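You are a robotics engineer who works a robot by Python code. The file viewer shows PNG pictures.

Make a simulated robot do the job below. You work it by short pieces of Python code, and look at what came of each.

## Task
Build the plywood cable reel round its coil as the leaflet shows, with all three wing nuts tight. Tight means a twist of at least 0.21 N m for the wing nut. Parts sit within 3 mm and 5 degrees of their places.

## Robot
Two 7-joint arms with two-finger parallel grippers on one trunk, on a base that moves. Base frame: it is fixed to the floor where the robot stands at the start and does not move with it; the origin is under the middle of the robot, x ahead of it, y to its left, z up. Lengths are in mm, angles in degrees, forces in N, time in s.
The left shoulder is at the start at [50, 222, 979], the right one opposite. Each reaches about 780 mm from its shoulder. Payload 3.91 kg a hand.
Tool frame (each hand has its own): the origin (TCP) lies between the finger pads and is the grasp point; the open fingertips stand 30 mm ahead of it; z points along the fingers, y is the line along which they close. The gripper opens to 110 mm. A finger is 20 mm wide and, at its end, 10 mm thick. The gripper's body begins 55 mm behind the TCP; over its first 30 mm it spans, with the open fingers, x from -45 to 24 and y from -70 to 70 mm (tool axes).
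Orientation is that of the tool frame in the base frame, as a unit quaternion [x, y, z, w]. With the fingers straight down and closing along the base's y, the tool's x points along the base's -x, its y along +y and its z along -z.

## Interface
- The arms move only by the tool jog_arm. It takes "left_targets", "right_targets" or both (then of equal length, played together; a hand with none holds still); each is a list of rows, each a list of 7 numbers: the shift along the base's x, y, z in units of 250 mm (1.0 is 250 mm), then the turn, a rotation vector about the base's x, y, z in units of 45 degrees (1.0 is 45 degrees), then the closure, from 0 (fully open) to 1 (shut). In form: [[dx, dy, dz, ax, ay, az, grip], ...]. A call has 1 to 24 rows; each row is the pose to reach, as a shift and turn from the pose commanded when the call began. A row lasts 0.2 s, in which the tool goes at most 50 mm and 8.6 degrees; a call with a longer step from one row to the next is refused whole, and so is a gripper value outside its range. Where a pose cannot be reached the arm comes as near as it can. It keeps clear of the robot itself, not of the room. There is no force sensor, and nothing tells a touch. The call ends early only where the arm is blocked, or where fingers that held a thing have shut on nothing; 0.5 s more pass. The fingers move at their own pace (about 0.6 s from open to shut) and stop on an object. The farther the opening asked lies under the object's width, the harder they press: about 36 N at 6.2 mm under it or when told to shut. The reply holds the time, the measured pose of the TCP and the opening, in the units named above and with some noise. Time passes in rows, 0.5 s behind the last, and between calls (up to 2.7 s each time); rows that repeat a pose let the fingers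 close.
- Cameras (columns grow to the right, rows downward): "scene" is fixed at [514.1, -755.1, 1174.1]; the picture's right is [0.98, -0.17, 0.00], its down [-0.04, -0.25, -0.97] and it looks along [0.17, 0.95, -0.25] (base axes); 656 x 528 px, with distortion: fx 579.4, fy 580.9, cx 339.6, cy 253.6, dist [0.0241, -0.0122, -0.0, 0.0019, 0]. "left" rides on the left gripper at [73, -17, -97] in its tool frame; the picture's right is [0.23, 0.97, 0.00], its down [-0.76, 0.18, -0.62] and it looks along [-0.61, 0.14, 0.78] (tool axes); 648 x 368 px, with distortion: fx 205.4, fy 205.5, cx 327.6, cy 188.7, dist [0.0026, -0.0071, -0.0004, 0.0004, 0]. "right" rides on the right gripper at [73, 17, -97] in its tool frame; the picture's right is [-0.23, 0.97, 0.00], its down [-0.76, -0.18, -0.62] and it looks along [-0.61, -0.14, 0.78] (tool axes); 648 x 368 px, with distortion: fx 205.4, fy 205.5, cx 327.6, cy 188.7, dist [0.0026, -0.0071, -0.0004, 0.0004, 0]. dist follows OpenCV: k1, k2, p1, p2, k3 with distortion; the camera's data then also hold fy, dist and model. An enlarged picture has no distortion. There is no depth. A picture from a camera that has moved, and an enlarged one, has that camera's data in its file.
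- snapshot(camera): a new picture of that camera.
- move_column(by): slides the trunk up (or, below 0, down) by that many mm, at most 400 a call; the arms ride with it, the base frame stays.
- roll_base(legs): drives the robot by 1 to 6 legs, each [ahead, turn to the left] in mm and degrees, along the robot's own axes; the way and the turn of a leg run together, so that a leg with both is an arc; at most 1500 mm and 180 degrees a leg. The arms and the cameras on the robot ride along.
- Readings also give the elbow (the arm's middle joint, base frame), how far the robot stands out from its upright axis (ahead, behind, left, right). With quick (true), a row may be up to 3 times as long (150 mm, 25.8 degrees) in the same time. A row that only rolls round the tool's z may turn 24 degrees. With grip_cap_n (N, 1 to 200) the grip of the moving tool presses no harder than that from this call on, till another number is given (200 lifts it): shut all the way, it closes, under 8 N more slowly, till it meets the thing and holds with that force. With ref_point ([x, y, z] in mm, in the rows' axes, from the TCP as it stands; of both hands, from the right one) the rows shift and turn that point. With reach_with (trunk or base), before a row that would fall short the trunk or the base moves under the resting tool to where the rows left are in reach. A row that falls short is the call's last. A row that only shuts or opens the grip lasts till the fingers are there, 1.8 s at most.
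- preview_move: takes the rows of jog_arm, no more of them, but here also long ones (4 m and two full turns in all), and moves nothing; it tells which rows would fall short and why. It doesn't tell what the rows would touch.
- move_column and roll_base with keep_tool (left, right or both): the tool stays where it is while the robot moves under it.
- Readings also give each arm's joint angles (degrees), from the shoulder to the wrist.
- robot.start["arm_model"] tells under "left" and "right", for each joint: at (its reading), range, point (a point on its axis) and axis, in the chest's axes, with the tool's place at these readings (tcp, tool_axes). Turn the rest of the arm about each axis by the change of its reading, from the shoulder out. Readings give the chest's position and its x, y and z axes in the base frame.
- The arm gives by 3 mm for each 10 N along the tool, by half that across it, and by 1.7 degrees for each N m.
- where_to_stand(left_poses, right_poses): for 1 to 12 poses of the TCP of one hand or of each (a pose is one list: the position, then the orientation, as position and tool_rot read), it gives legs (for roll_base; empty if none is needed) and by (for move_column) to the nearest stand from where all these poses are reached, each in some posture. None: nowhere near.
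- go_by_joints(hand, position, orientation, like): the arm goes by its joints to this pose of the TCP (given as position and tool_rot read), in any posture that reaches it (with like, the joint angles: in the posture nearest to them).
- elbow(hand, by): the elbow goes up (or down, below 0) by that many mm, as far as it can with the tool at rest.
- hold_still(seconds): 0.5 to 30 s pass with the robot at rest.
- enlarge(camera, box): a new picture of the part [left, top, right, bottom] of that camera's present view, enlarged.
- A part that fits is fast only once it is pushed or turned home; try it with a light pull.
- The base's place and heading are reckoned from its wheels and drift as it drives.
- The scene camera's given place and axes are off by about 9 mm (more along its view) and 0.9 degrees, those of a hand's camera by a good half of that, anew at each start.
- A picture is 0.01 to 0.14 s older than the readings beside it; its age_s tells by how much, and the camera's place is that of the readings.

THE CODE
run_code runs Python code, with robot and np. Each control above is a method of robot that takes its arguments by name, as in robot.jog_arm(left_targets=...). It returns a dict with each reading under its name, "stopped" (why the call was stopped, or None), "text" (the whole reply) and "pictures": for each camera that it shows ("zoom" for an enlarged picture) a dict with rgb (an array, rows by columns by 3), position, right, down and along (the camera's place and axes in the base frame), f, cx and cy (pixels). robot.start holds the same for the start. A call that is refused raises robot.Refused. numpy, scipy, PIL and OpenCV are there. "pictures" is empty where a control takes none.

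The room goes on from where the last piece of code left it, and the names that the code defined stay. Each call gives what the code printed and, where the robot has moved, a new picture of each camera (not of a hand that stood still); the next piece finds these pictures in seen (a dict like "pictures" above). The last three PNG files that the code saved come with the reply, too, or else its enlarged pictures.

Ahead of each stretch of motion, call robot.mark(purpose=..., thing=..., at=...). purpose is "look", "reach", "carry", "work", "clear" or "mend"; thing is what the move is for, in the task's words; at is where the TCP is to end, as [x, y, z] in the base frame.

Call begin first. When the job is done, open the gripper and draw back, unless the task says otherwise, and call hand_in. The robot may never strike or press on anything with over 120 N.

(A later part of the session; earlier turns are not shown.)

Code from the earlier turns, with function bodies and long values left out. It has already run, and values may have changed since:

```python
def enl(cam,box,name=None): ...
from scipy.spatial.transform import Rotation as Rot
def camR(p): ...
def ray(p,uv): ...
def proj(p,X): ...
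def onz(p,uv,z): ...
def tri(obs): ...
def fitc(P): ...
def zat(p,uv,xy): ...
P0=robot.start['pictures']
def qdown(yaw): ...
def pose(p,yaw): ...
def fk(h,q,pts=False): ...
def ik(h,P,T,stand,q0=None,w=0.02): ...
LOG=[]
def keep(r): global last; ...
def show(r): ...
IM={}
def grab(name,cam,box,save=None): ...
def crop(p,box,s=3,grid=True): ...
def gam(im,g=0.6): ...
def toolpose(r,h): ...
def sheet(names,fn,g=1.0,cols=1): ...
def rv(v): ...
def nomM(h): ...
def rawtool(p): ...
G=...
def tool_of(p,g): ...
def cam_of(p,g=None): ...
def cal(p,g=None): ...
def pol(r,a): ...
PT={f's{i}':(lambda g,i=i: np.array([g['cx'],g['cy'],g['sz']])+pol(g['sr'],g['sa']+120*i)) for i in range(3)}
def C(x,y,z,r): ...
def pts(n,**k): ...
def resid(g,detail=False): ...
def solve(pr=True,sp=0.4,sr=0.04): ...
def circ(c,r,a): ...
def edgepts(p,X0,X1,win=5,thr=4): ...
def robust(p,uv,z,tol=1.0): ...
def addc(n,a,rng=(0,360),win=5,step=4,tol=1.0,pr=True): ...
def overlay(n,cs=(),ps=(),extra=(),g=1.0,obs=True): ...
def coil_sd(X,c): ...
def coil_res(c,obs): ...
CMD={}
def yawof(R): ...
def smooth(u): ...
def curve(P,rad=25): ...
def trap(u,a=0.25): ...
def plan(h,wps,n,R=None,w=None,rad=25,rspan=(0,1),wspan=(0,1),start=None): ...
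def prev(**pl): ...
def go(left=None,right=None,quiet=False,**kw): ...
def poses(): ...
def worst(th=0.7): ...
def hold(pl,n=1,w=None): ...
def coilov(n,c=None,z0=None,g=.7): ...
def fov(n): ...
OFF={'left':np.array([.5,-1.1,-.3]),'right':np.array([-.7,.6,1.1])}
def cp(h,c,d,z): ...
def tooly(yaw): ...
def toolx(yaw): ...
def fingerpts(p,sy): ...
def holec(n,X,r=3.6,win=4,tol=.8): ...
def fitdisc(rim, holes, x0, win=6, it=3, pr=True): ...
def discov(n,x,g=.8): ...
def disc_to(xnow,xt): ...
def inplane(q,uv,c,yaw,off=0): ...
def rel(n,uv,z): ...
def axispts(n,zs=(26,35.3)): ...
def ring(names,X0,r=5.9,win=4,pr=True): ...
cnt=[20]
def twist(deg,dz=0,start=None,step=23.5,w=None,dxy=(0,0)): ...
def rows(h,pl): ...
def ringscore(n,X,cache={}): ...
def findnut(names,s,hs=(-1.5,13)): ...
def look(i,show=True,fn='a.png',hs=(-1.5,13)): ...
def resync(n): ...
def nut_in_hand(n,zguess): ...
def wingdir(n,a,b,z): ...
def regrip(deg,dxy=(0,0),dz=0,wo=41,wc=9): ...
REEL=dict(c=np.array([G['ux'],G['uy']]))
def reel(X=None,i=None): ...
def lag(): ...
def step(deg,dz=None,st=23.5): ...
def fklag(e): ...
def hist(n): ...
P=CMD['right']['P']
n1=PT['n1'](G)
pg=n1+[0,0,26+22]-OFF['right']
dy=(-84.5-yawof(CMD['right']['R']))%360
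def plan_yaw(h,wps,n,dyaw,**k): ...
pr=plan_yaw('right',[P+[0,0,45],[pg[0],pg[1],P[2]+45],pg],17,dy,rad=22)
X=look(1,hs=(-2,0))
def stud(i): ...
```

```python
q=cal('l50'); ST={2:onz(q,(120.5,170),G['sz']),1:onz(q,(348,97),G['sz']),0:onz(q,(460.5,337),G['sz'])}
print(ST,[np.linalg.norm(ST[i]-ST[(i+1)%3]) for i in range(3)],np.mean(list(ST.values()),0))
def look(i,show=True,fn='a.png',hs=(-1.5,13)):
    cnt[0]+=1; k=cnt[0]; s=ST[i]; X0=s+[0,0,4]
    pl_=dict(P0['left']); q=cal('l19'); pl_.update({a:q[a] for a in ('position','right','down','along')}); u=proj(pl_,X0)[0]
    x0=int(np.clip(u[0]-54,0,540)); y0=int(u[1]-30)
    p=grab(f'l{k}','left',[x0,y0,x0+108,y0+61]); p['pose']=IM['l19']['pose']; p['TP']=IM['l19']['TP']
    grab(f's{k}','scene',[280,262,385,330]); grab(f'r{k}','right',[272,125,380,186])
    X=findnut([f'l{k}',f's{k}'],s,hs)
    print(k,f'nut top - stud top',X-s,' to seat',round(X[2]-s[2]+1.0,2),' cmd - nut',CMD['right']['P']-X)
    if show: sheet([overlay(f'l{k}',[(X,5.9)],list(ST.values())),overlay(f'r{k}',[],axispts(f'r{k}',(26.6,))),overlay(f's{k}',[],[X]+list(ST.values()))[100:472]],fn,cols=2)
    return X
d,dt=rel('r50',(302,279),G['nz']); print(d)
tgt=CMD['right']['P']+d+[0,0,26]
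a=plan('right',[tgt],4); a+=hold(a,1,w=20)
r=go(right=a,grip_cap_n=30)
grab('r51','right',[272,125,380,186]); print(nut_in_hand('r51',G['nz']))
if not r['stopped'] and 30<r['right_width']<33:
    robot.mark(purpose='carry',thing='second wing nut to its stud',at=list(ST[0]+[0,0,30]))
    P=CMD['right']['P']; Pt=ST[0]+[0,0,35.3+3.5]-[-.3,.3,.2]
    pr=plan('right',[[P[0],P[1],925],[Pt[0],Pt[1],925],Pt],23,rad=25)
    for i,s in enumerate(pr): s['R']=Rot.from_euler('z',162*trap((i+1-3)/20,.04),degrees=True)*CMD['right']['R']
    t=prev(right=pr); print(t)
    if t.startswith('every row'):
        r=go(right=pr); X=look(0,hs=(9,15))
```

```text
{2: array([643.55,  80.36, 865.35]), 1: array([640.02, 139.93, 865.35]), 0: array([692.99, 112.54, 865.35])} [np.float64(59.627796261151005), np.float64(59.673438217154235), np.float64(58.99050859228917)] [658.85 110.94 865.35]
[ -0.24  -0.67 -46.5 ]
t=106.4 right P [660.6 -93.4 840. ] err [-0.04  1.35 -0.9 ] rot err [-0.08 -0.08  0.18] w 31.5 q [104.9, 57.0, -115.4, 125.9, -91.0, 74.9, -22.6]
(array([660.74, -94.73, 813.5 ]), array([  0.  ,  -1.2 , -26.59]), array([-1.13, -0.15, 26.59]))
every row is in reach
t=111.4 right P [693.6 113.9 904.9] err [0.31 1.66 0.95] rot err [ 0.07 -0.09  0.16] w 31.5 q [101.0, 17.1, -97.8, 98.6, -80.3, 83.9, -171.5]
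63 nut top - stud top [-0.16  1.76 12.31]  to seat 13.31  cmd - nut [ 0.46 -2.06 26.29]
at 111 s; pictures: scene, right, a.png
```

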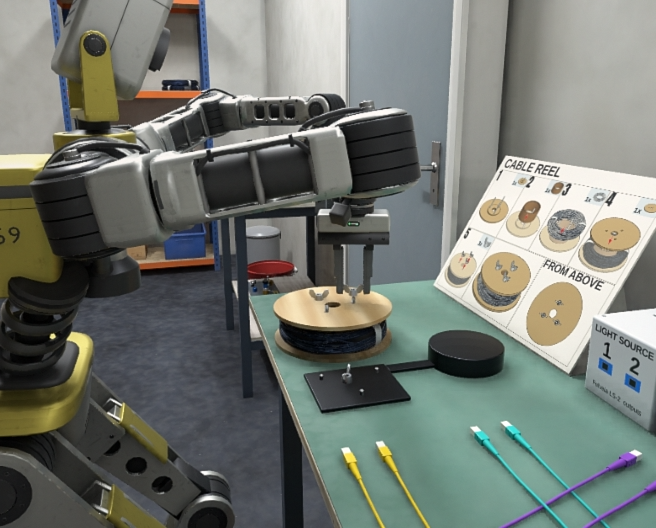

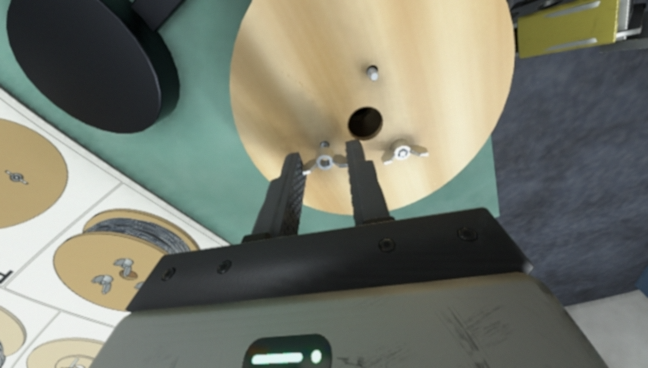

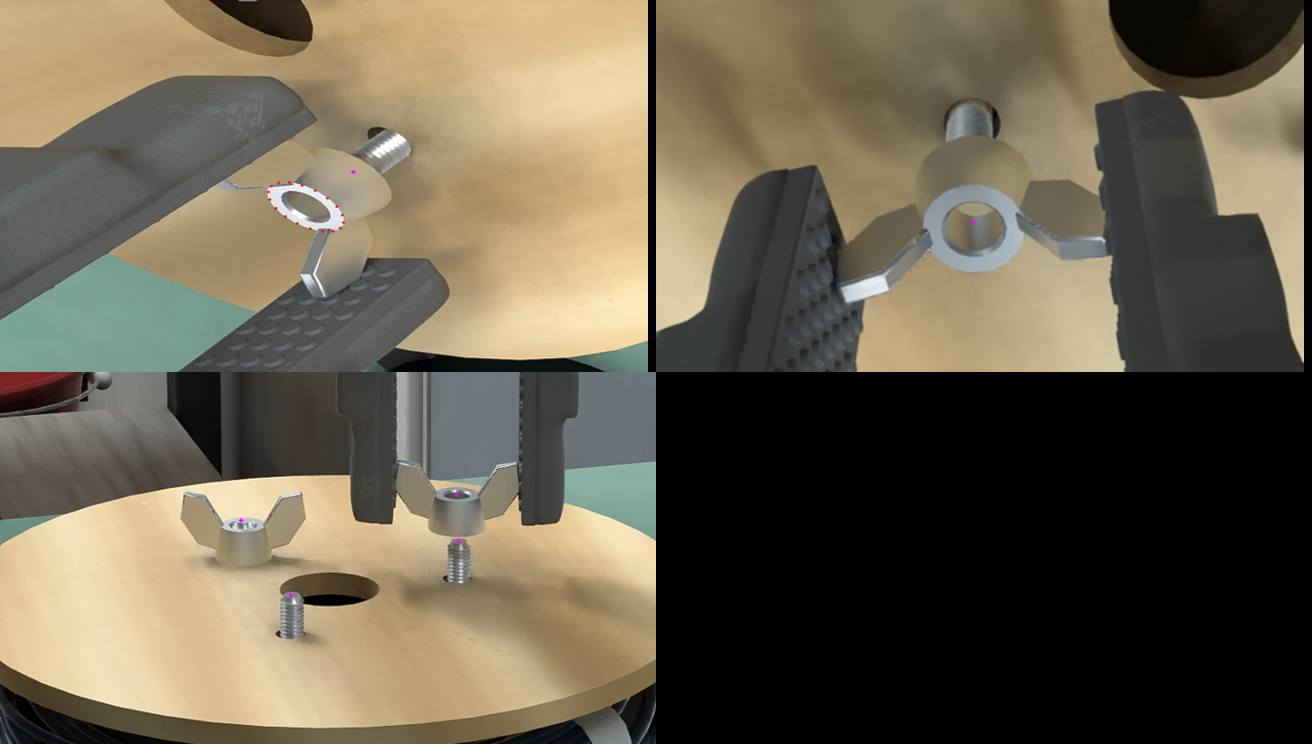

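```python
print(nut_in_hand('r63',X[2]))
P=CMD['right']['P']; d=ST[0]-X
r=go(right=plan('right',[P+[d[0],d[1]+.15,-1.5],P+[d[0],d[1]+.15,-10.7]],7,rad=.7))
X=look(0); print(nut_in_hand(f'r{cnt[0]}',X[2]))
```

```text
(array([693.52, 115.33, 877.66]), array([  0.3 ,   1.2 , -26.59]), array([-1.19, -0.07, 26.59]))
t=112.8 right P [693.4 112.7 893.9] err [-0.05  2.06  0.65] rot err [ 0.16 -0.02 -0.  ] w 31.5 q [100.0, 17.3, -98.5, 98.8, -81.4, 83.1, -171.3]
64 nut top - stud top [0.49 0.15 2.98]  to seat 3.98  cmd - nut [-0.03 -2.05 24.92]
(array([693.67, 112.72, 868.34]), array([  0.  ,   0.3 , -25.34]), array([-0.24,  0.07, 25.34]))
at 113 s; pictures: scene, right, a.png
```

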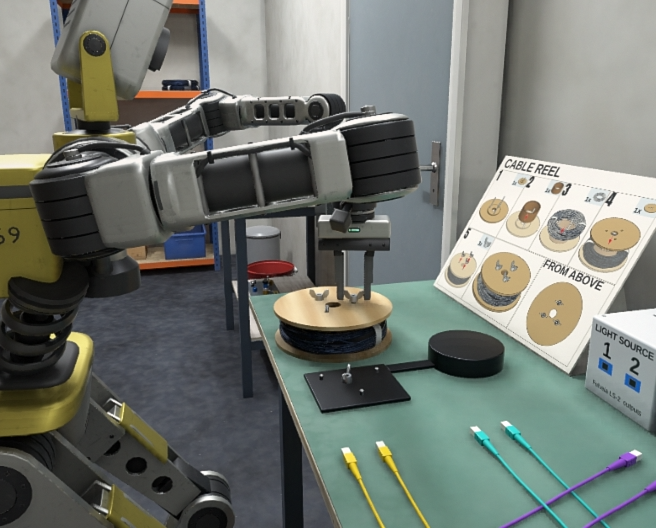

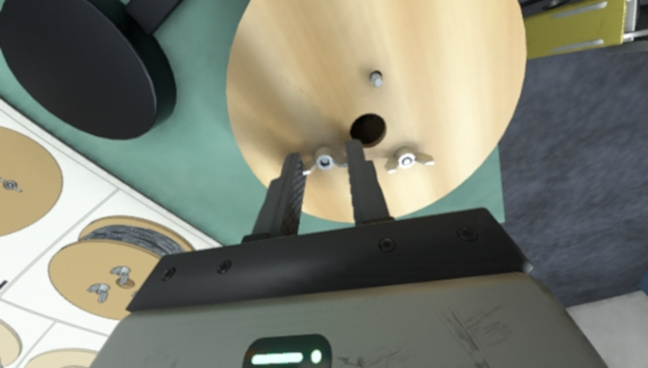

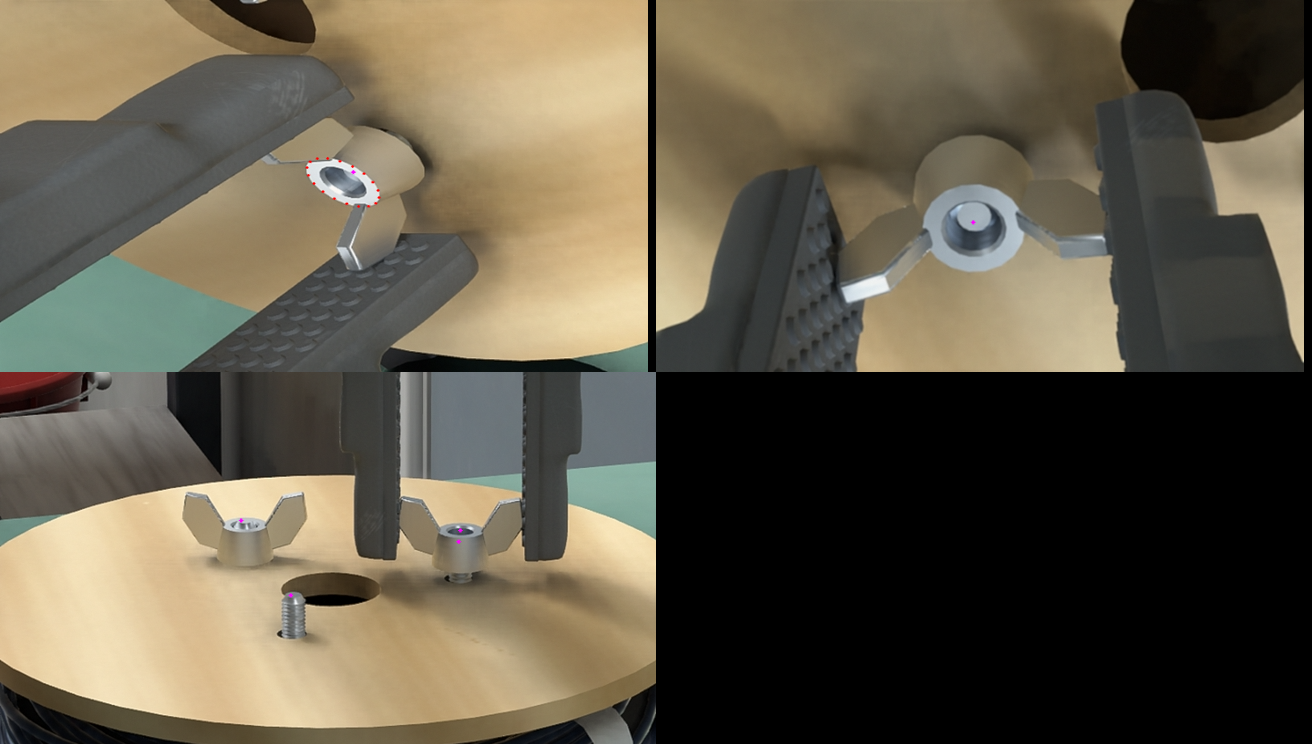

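```python
print('start wing dir',wingdir('r64',(209,289),(423,246),X[2]+8.2))
def twist_about(deg,dz,off):
    pl=twist(deg,dz); c=CMD['right']; o0=c['R'].apply(off)
    for s in pl: s['P']=s['P']+o0-s['R'].apply(off)
    return pl
robot.mark(purpose='work',thing='second wing nut: screw it on',at=list(CMD['right']['P']+[0,0,-4]))
try: r=go(right=twist_about(345,-.96,[-.7,0,0]))
except robot.Refused as e:
    print('refused',e); r=go(right=twist(345,-.96))
X=look(0); reel(X,0); print(nut_in_hand(f'r{cnt[0]}',X[2]))
```

```text
start wing dir (np.float64(167.7282716139687), np.float64(24.64858047521084))
t=116.2 right P [693.4 112.5 894.2] err [-0.23  1.88  1.91] rot err [0.   0.   0.09] w 31.5 q [123.9, 7.3, -127.0, 98.7, -55.8, 58.5, 163.6]
65 nut top - stud top [0.64 0.07 2.06]  to seat 3.06  cmd - nut [-0.   -1.99 24.88]
reel centre [658.81 109.91] angle 4.4 r 34.9
Traceback (most recent call last):
  File "code60", line 11, in <module>
    X=look(0); reel(X,0); print(nut_in_hand(f'r{cnt[0]}',X[2]))
                                ~~~~~~~~~~~^^^^^^^^^^^^^^^^^^^
  File "code47", line 6, in nut_in_hand
    P,T=tool_of(IM[n],G); s=np.r_[P[:2],zguess];
                ~~^^^
KeyError: 'r66'
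at 116 s; pictures: scene, right, a.png
```

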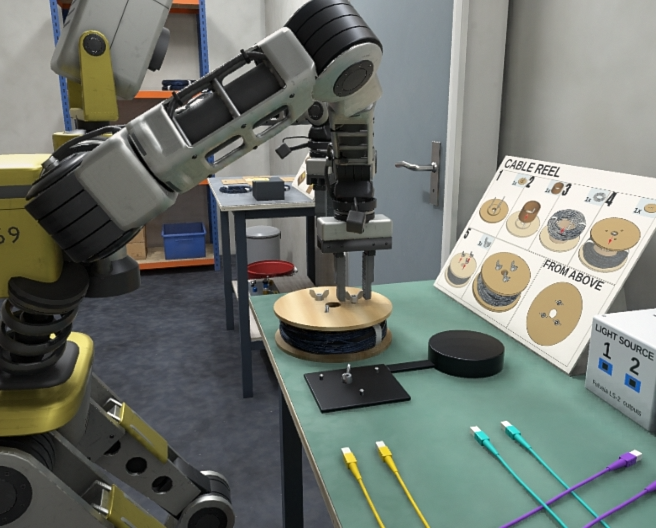

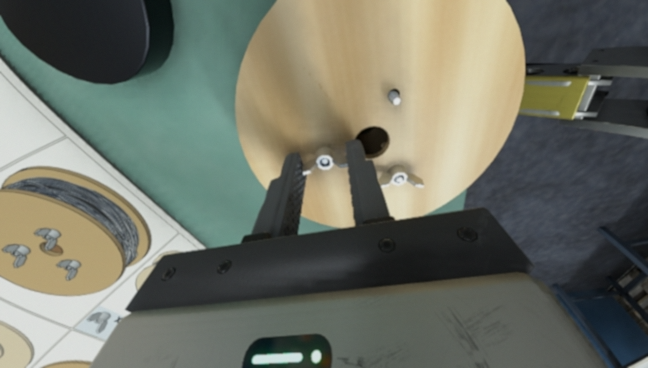

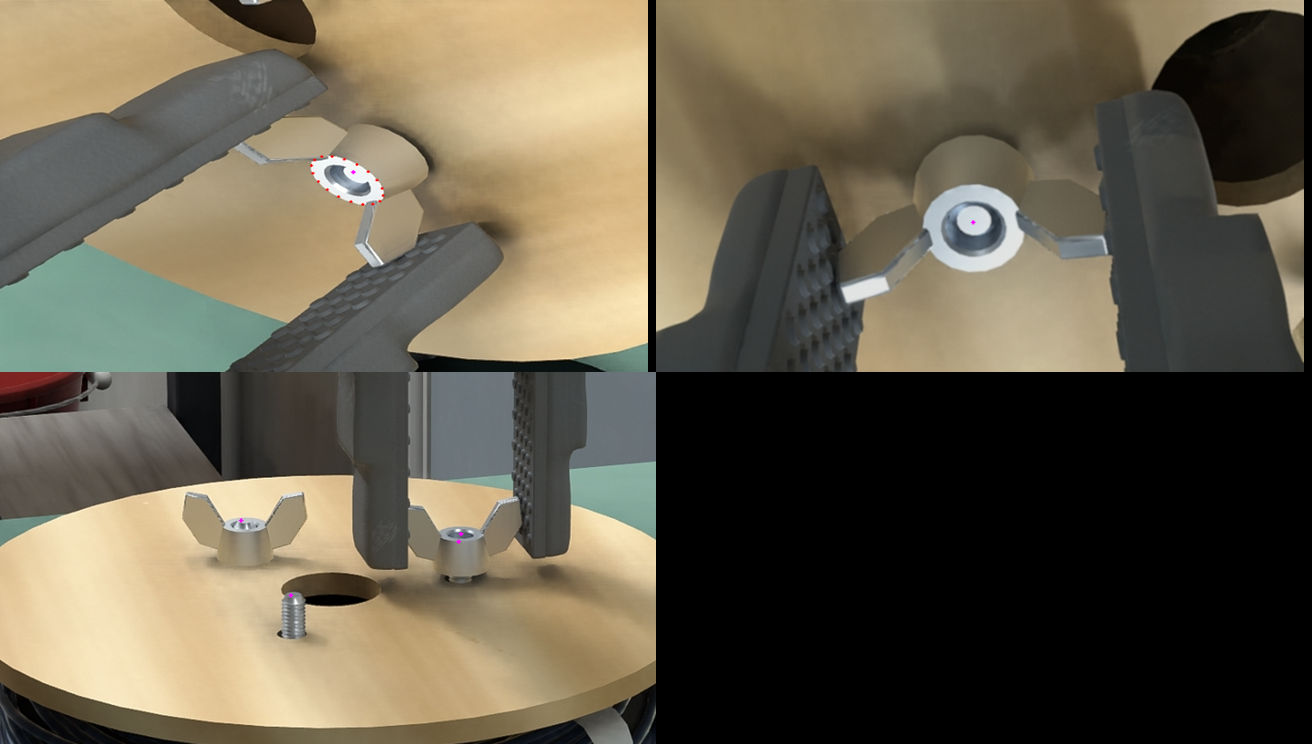

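```python
TOT=345
for S,dxy,dz in ((288,(0,.6),.2),(345,(0,0),0),(345,(0,0),0)):
    r=regrip(S,dxy=dxy,dz=dz)
    if r['stopped'] or r['right_width']>16: break
    r=go(right=twist(S,-S/360)); TOT+=S
    X=look(0,hs=(-2,3)); k=cnt[0]; reel(X,0)
    if r['stopped'] or abs((X[2]-G['sz'])-(3-TOT/360))>.6: print('check'); break
print(TOT,nut_in_hand(f'r{k}',X[2]))
```

```text
t=120.9 right P [693.4 112.6 892. ] err [-0.23  1.38 -0.49] rot err [-0.11 -0.02  0.23] w 13.5 q [101.9, 16.9, -101.0, 98.9, -79.9, 81.0, -114.6]
t=123.9 right P [693.  111.  892.2] err [-0.63 -0.22  0.51] rot err [-0.08 -0.08 -0.07] w 13.4 q [123.3, 7.5, -126.6, 98.7, -56.6, 58.9, 164.1]
67 nut top - stud top [ 0.82 -0.51  1.2 ]  to seat 2.2  cmd - nut [-0.18 -0.81 25.14]
reel centre [659.03 109.38] angle 4.4 r 34.9
t=129.0 right P [692.9 111.5 891.7] err [-0.73  0.28  0.01] rot err [ 0.23 -0.11  0.16] w 14.0 q [99.3, 17.5, -98.2, 99.0, -82.2, 83.2, -171.3]
t=132.4 right P [692.7 111.4 890.2] err [-0.93  0.18 -0.54] rot err [-0.15 -0.33  0.09] w 13.9 q [122.8, 7.6, -126.2, 98.9, -57.5, 59.0, 164.7]
69 nut top - stud top [ 0.77 -0.66  0.27]  to seat 1.27  cmd - nut [-0.12 -0.66 25.11]
reel centre [659.05 109.4 ] angle 4.1 r 34.8
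t=137.5 right P [692.9 111.5 890.1] err [-0.73  0.28 -0.64] rot err [0.09 0.07 0.16] w 13.6 q [98.9, 17.5, -97.9, 98.8, -82.3, 83.4, -171.4]
t=140.9 right P [693.9 111.8 889.6] err [ 0.27  0.58 -0.18] rot err [ 0.17 -0.16  0.09] w 13.5 q [121.9, 8.3, -125.3, 98.9, -58.6, 59.6, 165.2]
71 nut top - stud top [ 0.53  0.09 -0.07]  to seat 0.93  cmd - nut [ 0.11 -1.42 24.49]
reel centre [659.04 109.4 ] angle 5.4 r 34.6
check
1323 (array([693.9 , 112.19, 865.29]), array([  0.3 ,   0.  , -24.16]), array([ 0.06, -0.23, 24.16]))
at 141 s; pictures: scene, right, a.png
```

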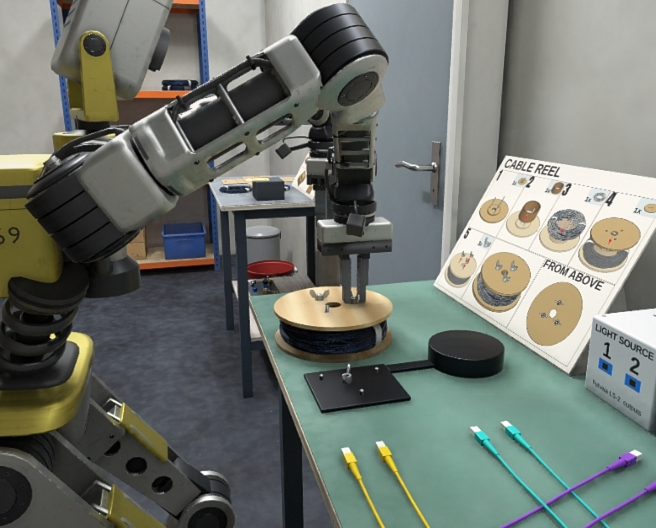

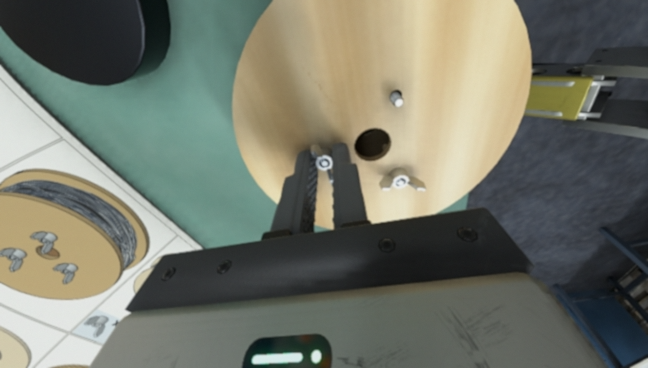

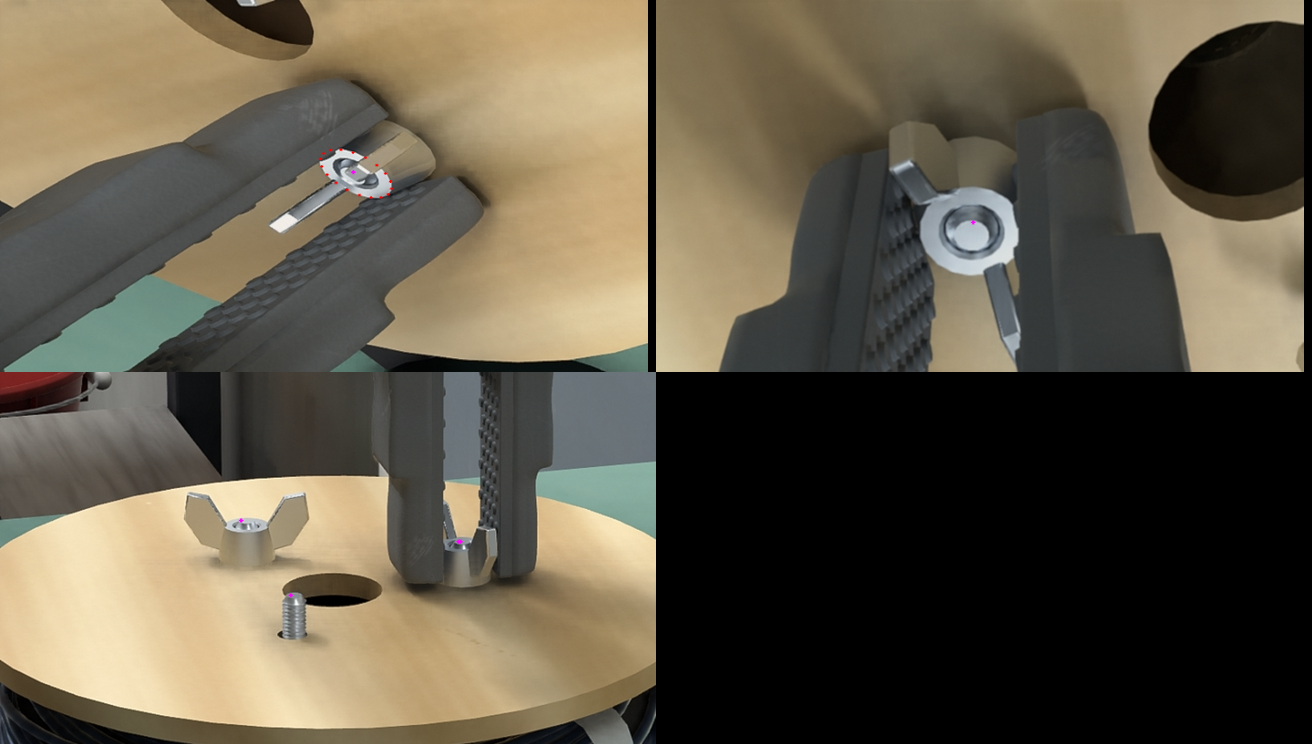

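```python
r=regrip(165,dz=.5,wc=6); hist(1)
if not r['stopped'] and r['right_width']<17:
    for d,dz in ((105,-2.3),(30,-.5),(15,0)):
        l,m,r=step(d,dz=dz); hist(1)
        if l>.8 or m>1.2 or r['stopped']: break
X=look(0,hs=(-2,0))
```

```text
t=144.6 right P [693.8 111.8 889.5] err [ 0.17  0.58 -0.78] rot err [-0.09 -0.07 -0.  ] w 13.7 q [106.8, 15.5, -107.4, 98.7, -75.5, 75.5, 7.3]
-102 fk [-0.12 -0.05  0.01] [-0.69  0.89 -1.46] read [-0.09 -0.07 -0.  ] 13.7
yaw 152 lag -0.20 w 13.7 q7 109.2 err [0.37 0.28 1.22] reel centre [658.87 109.45]
152 fk [-0.1   0.15 -0.15] [-0.94  0.47 -0.07] read [-0.08  0.14 -0.16] 13.7
yaw 123 lag 0.31 w 13.7 q7 137.3 err [0.37 0.18 1.62] reel centre [658.86 109.41]
123 fk [0.07 0.12 0.45] [-1.14  0.9   0.93] read [0.06 0.1  0.27] 13.7
yaw 108 lag 0.45 w 13.7 q7 151.4 err [0.27 0.18 1.62] reel centre [658.86 109.4 ]
108 fk [0.09 0.08 0.49] [-0.76  0.68  0.89] read [-0.02  0.16  0.57] 13.7
76 nut top - stud top [ 0.54 -0.33 -0.89]  to seat 0.11  cmd - nut [ 0.1  -0.99 23.01]
at 147 s; pictures: scene, right, a.png
```

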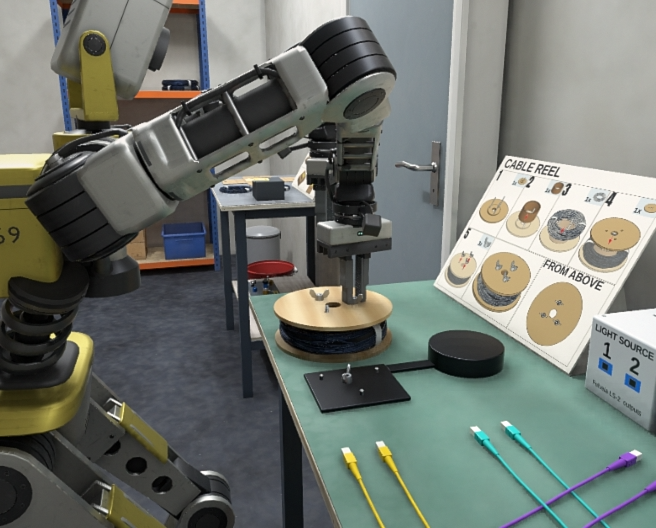

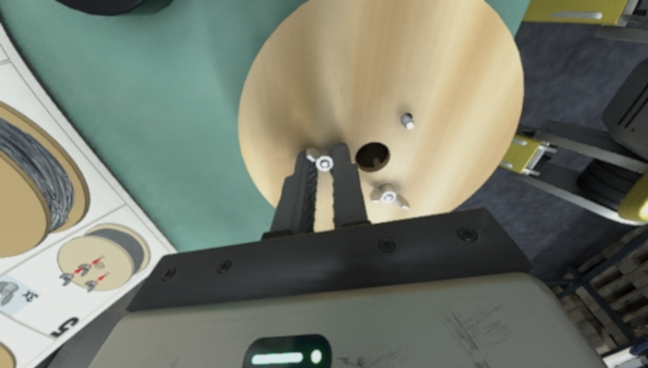

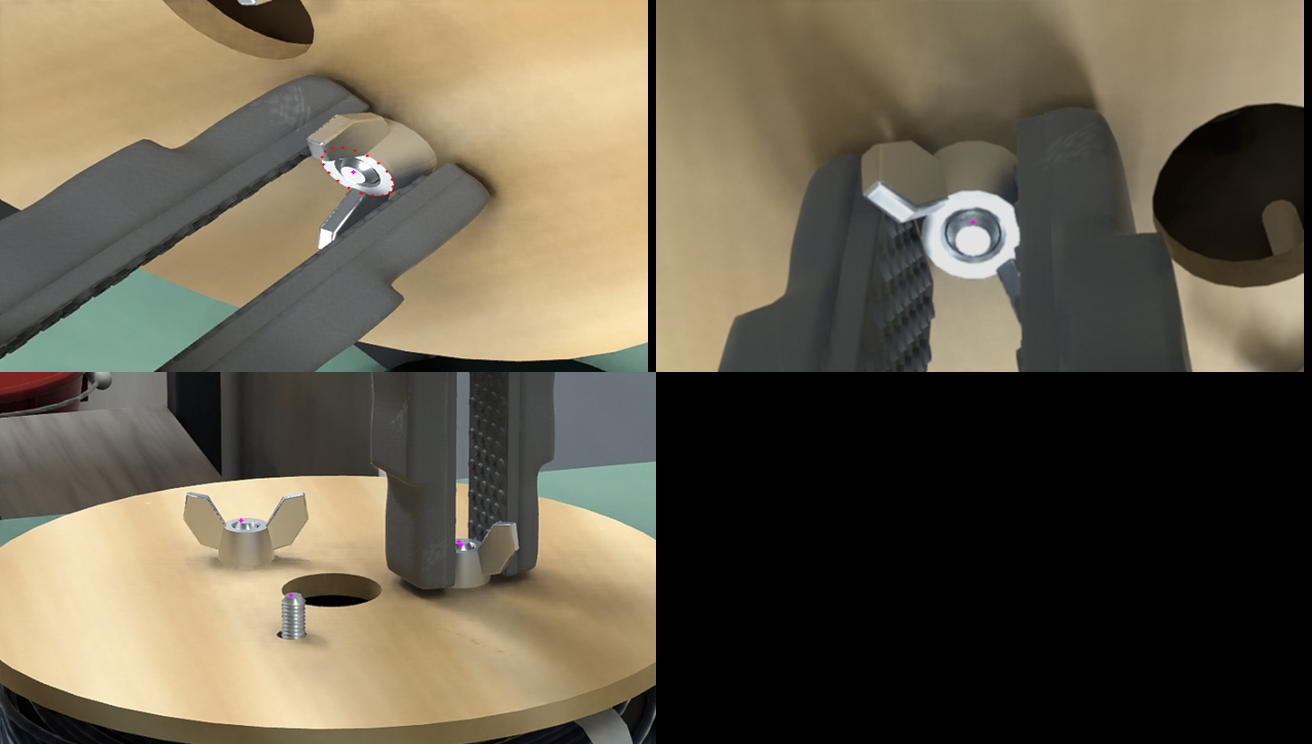

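```python
l,m,r=step(12,dz=-.5); hist(1)
X=look(0,hs=(-2,0))
```

```text
yaw 96 lag 0.79 w 13.5 q7 162.2 err [0.17 0.18 2.12] reel centre [658.86 109.4 ]
96 fk [0.15 0.04 0.94] [-0.96  0.47  1.26] read [ 0.25 -0.07  0.82] 13.5
78 nut top - stud top [ 0.76 -0.38 -1.08]  to seat -0.08  cmd - nut [-0.12 -0.94 22.7 ]
at 148 s; pictures: scene, right, a.png
```

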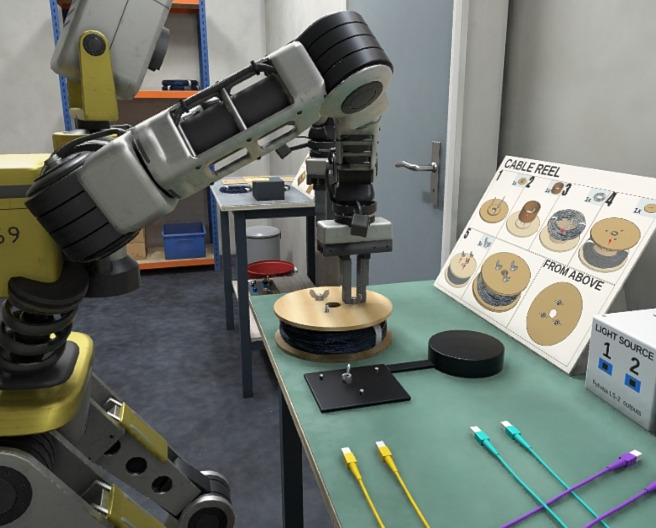

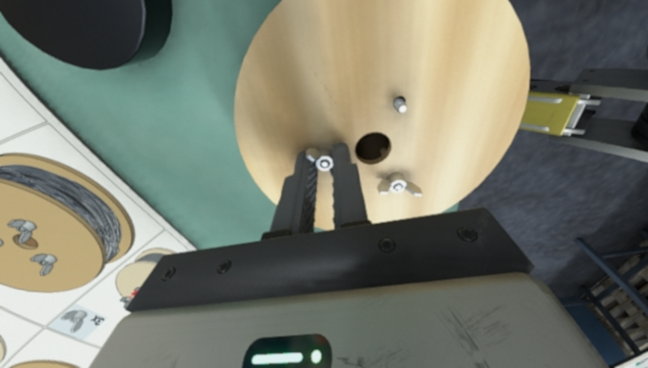

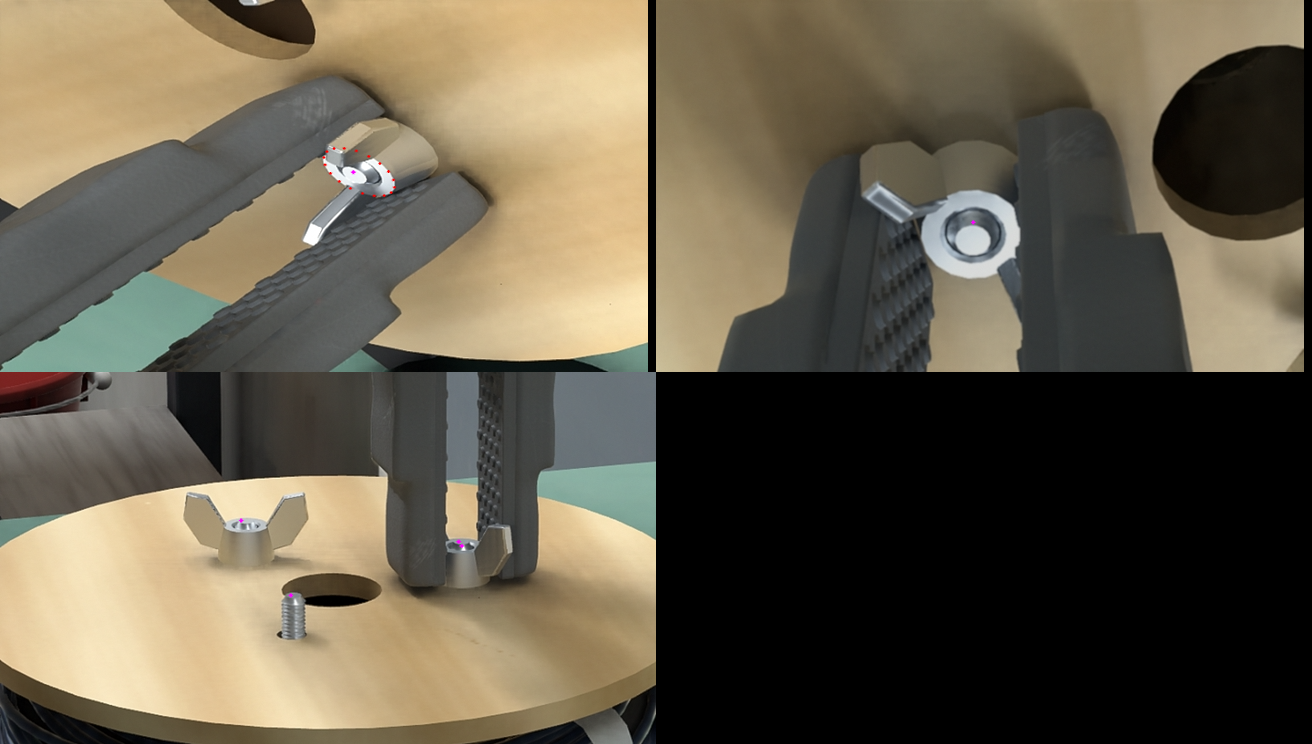

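```python
P=CMD['right']['P']
robot.mark(purpose='clear',thing='second wing nut',at=list(P+[0,0,45]))
a=plan('right',[P+[0,0,2.2]],1); a+=hold(a,1,w=44); r=go(right=a); hist(1); print('lag',lag())
P=CMD['right']['P']
n2=PT['n2'](G); pg=n2+[0,0,26+22]-[-.2,.9,-.5]; dy=(-23.3-yawof(CMD['right']['R']))%360; print(dy)
pr=plan_yaw('right',[P+[0,0,48],[pg[0],pg[1],P[2]+48],pg],17,dy,rad=20)
t=prev(right=pr); print(t)
if t.startswith('every row'):
    robot.mark(purpose='reach',thing='third wing nut',at=list(n2+[0,0,26]))
    r=go(right=pr,quick=True)
    grab('r80','right',[265,85,395,170]); grab('s80','scene',[305,340,400,400]); cnt[0]=80
    grab('l80','left',[28,112,142,185]); IM['l80']['pose']=IM['l19']['pose']; IM['l80']['TP']=IM['l19']['TP']
    sheet([overlay('r80',[],['n2']+fingerpts(IM['r80'],1)+fingerpts(IM['r80'],-1),g=.7),overlay('s80',[],['n2']+fingerpts(IM['r80'],1)+fingerpts(IM['r80'],-1),g=.7),overlay('l80',[],list(ST.values()))],'b.png',cols=2)
    print(nut_in_hand('r80',G['nz']))
```

```text
t=148.7 right P [694.  112.6 888.6] err [ 0.37  1.38 -0.58] rot err [0.08 0.08 0.34] w 43.6 q [120.2, 9.2, -123.5, 98.7, -60.6, 61.2, 162.9]
96 fk [0.11 0.09 0.29] [-1.02  1.43 -1.37] read [0.08 0.08 0.34] 43.6
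lag 0.3120171691676301
241.2
every row is in reach
t=152.6 right P [649.7 -54.2 860.5] err [ 0.68  0.92 -1.5 ] rot err [ 0.02  0.11 -0.02] w 43.6 q [105.3, 50.4, -111.1, 126.9, -87.6, 76.8, -76.4]
(array([648.85, -54.47, 813.5 ]), array([ -1.2 ,   0.9 , -47.02]), array([ 1.35,  0.35, 47.02]))
at 153 s; pictures: scene, right, b.png
```

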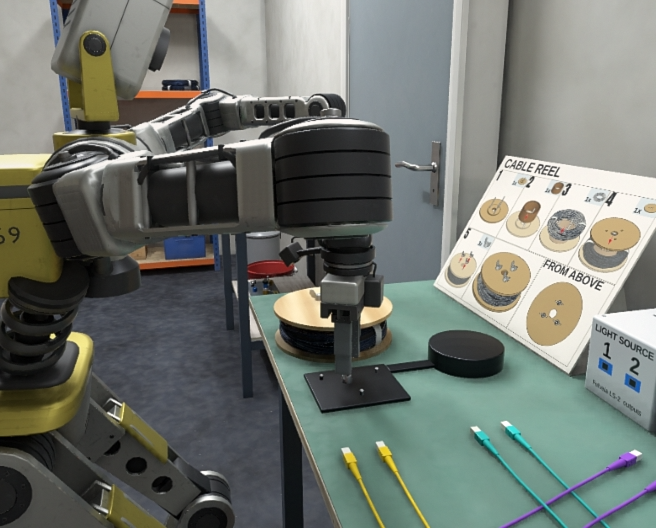

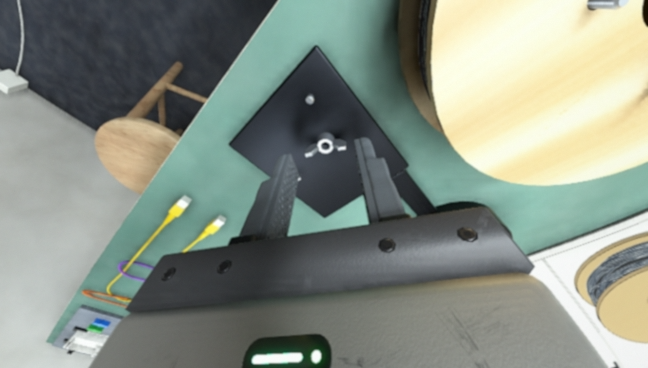

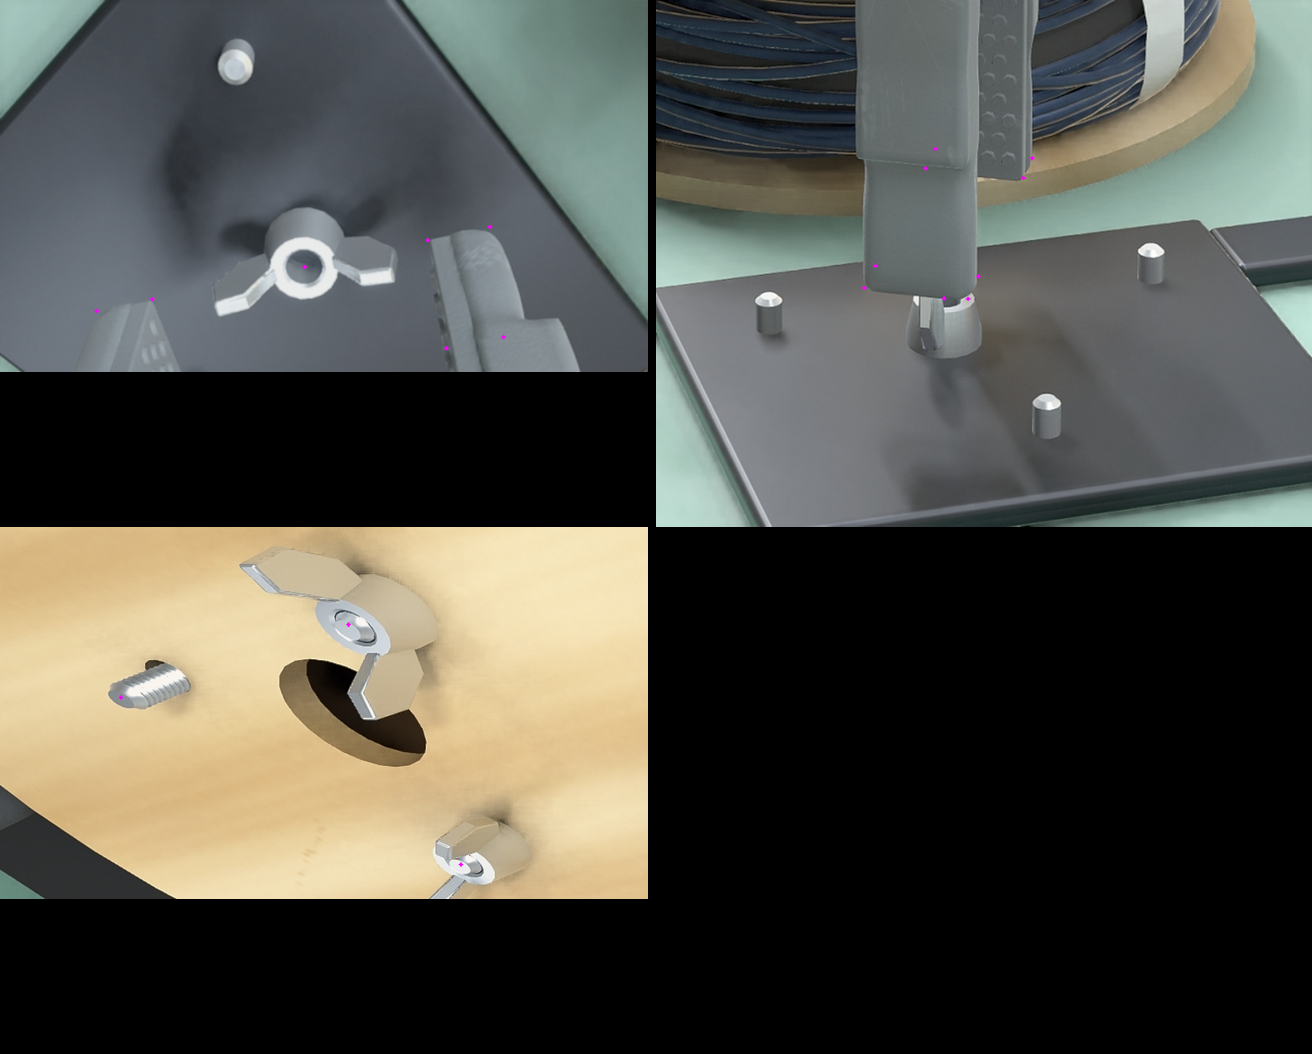

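```python
Xs=ring(['l80','s78'],ST[2]+[.4,0,0],r=2.1,win=2); print(Xs,ST[2]); 
if np.linalg.norm(Xs-ST[2])<1.5: ST[2]=np.r_[Xs[:2],G['sz']]
d,dt=rel('r80',(304,268),G['nz']); print(d,dt, wingdir('r80',(230,308),(378,276),G['nz']+8.2))
tgt=CMD['right']['P']+d+[0,0,26]
a=plan('right',[tgt],4); a+=hold(a,1,w=20)
r=go(right=a,grip_cap_n=30)
grab('r81a','right',[272,125,380,186]); print(nut_in_hand('r81a',G['nz']))
if not r['stopped'] and 30<r['right_width']<33:
    robot.mark(purpose='carry',thing='third wing nut to its stud',at=list(ST[2]+[0,0,30]))
    P=CMD['right']['P']; Pt=ST[2]+[0,0,35.3+3.5]-[0,1.,.2]
    pr=plan('right',[[P[0],P[1],925],[Pt[0],Pt[1],925],Pt],16,rad=25)
    for i,s in enumerate(pr): s['R']=Rot.from_euler('z',104*trap((i+1-2)/14,.06),degrees=True)*CMD['right']['R']
    t=prev(right=pr); print(t)
    if t.startswith('every row'):
        r=go(right=pr); X=look(2,hs=(9,15)); print(nut_in_hand(f'r{cnt[0]}',X[2]))
```

```text
ring [643.96  80.05 865.41] [(58, 0.39), (54, 0.25)]
[643.96  80.05 865.41] [643.55  80.36 865.35]
[ -1.01   0.91 -47.02] [ 1.18  0.44 47.02] (np.float64(67.07665048871638), np.float64(26.072504598547575))
t=154.4 right P [648.  -54.1 840.6] err [-0.01  0.11 -0.38] rot err [ 0.02  0.11 -0.13] w 31.6 q [102.7, 49.7, -112.5, 126.8, -90.9, 74.9, -75.0]
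(array([649.09, -53.81, 813.5 ]), array([  0.9 ,  -0.3 , -26.79]), array([-0.95,  0.07, 26.79]))
every row is in reach
t=158.0 right P [643.1  79.8 904.5] err [-0.86  0.75  0.55] rot err [-0.07  0.09  0.22] w 31.6 q [103.2, 23.9, -98.7, 113.7, -80.1, 82.2, -166.7]
81 nut top - stud top [-0.23  1.19 10.92]  to seat 11.92  cmd - nut [ 0.23 -2.19 27.68]
(array([643.4 ,  81.78, 876.28]), array([  0.3 ,   1.5 , -27.49]), array([-1.54, -0.1 , 27.49]))
at 158 s; pictures: scene, right, a.png
```

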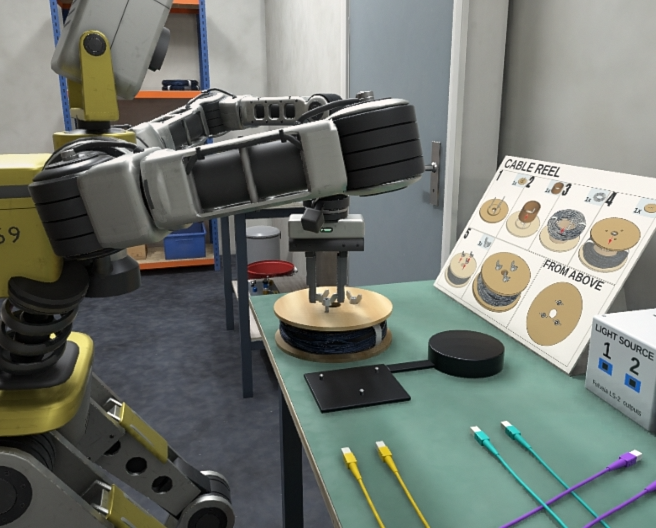

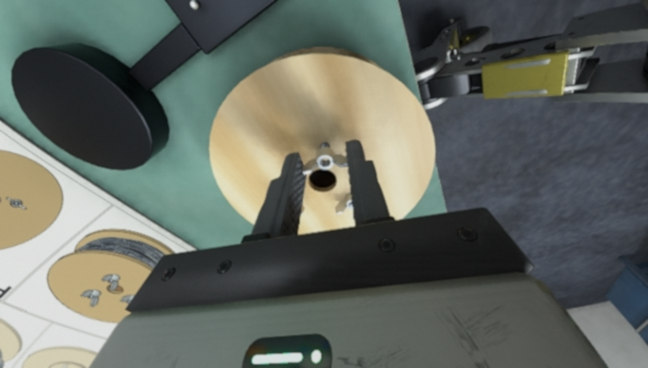

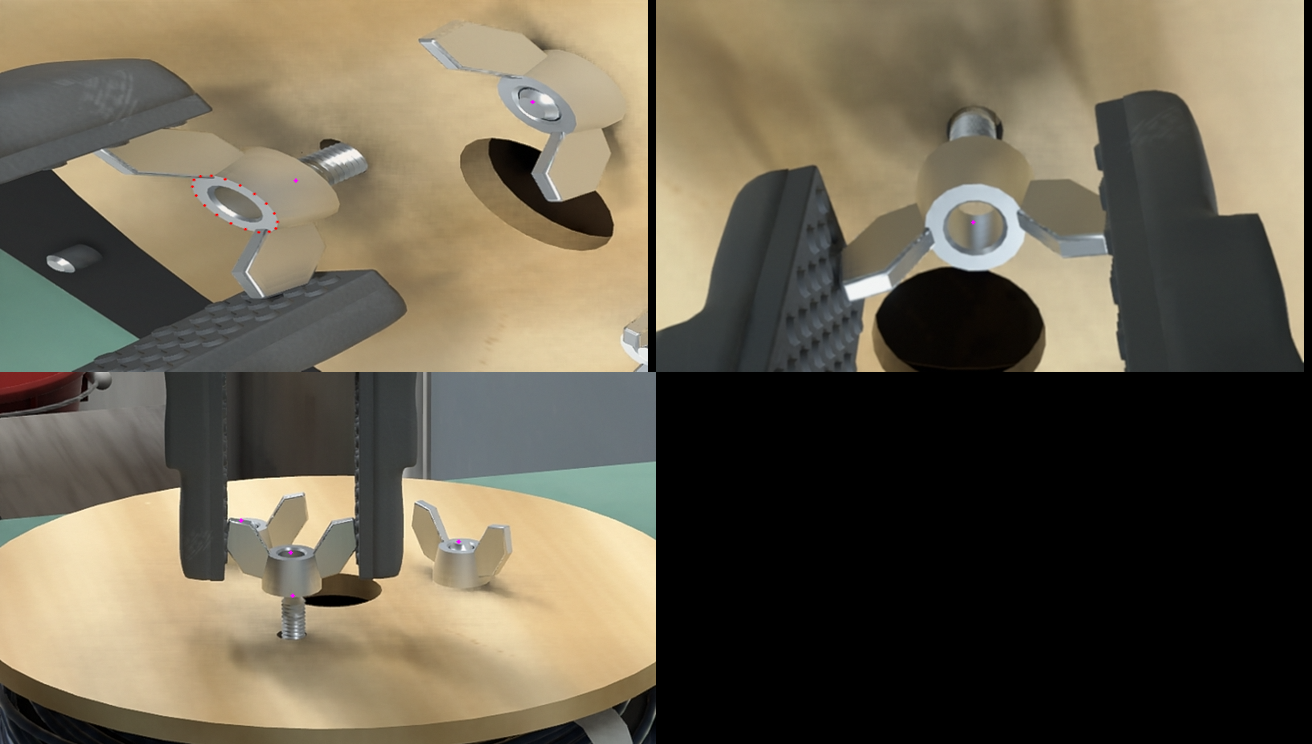

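```python
P=CMD['right']['P']; d=ST[2]-X
r=go(right=plan('right',[P+[d[0],d[1],-.8],P+[d[0],d[1],-9.5]],7,rad=.7))
X=look(2); k=cnt[0]; print(nut_in_hand(f'r{k}',X[2]))
if X[2]-G['sz']<3.4:
    robot.mark(purpose='work',thing='third wing nut: screw it on',at=list(CMD['right']['P']+[0,0,-4]))
    r=go(right=twist_about(343,-.95,[-.8,0,0])); TOT=343
    X=look(2); k=cnt[0]; reel(X,2); print(nut_in_hand(f'r{k}',X[2]))
```

```text
t=159.5 right P [643.2  77.5 895.4] err [-0.99 -0.36  0.95] rot err [-0.16  0.01  0.13] w 31.6 q [102.4, 24.0, -99.4, 114.0, -81.3, 81.6, -166.4]
82 nut top - stud top [-0.13  0.02  2.96]  to seat 3.96  cmd - nut [ 0.35 -2.2  26.14]
(array([644.24,  79.21, 868.31]), array([  0.3,   1.2, -27. ]), array([-1.29, -0.14, 26.99]))
t=162.9 right P [644.8  79.3 895.8] err [0.37 1.44 2.3 ] rot err [ 0.17 -0.15  0.49] w 31.6 q [130.0, 12.2, -128.5, 114.2, -58.5, 53.3, 165.4]
83 nut top - stud top [0.01 0.02 2.  ]  to seat 3.0  cmd - nut [ 0.46 -2.21 26.15]
reel centre [658.76 109.33] angle 3.2 r 32.8
(array([644.33,  81.13, 867.35]), array([  0.  ,   1.8 , -27.98]), array([-1.73, -0.2 , 27.99]))
at 163 s; pictures: scene, right, a.png
```

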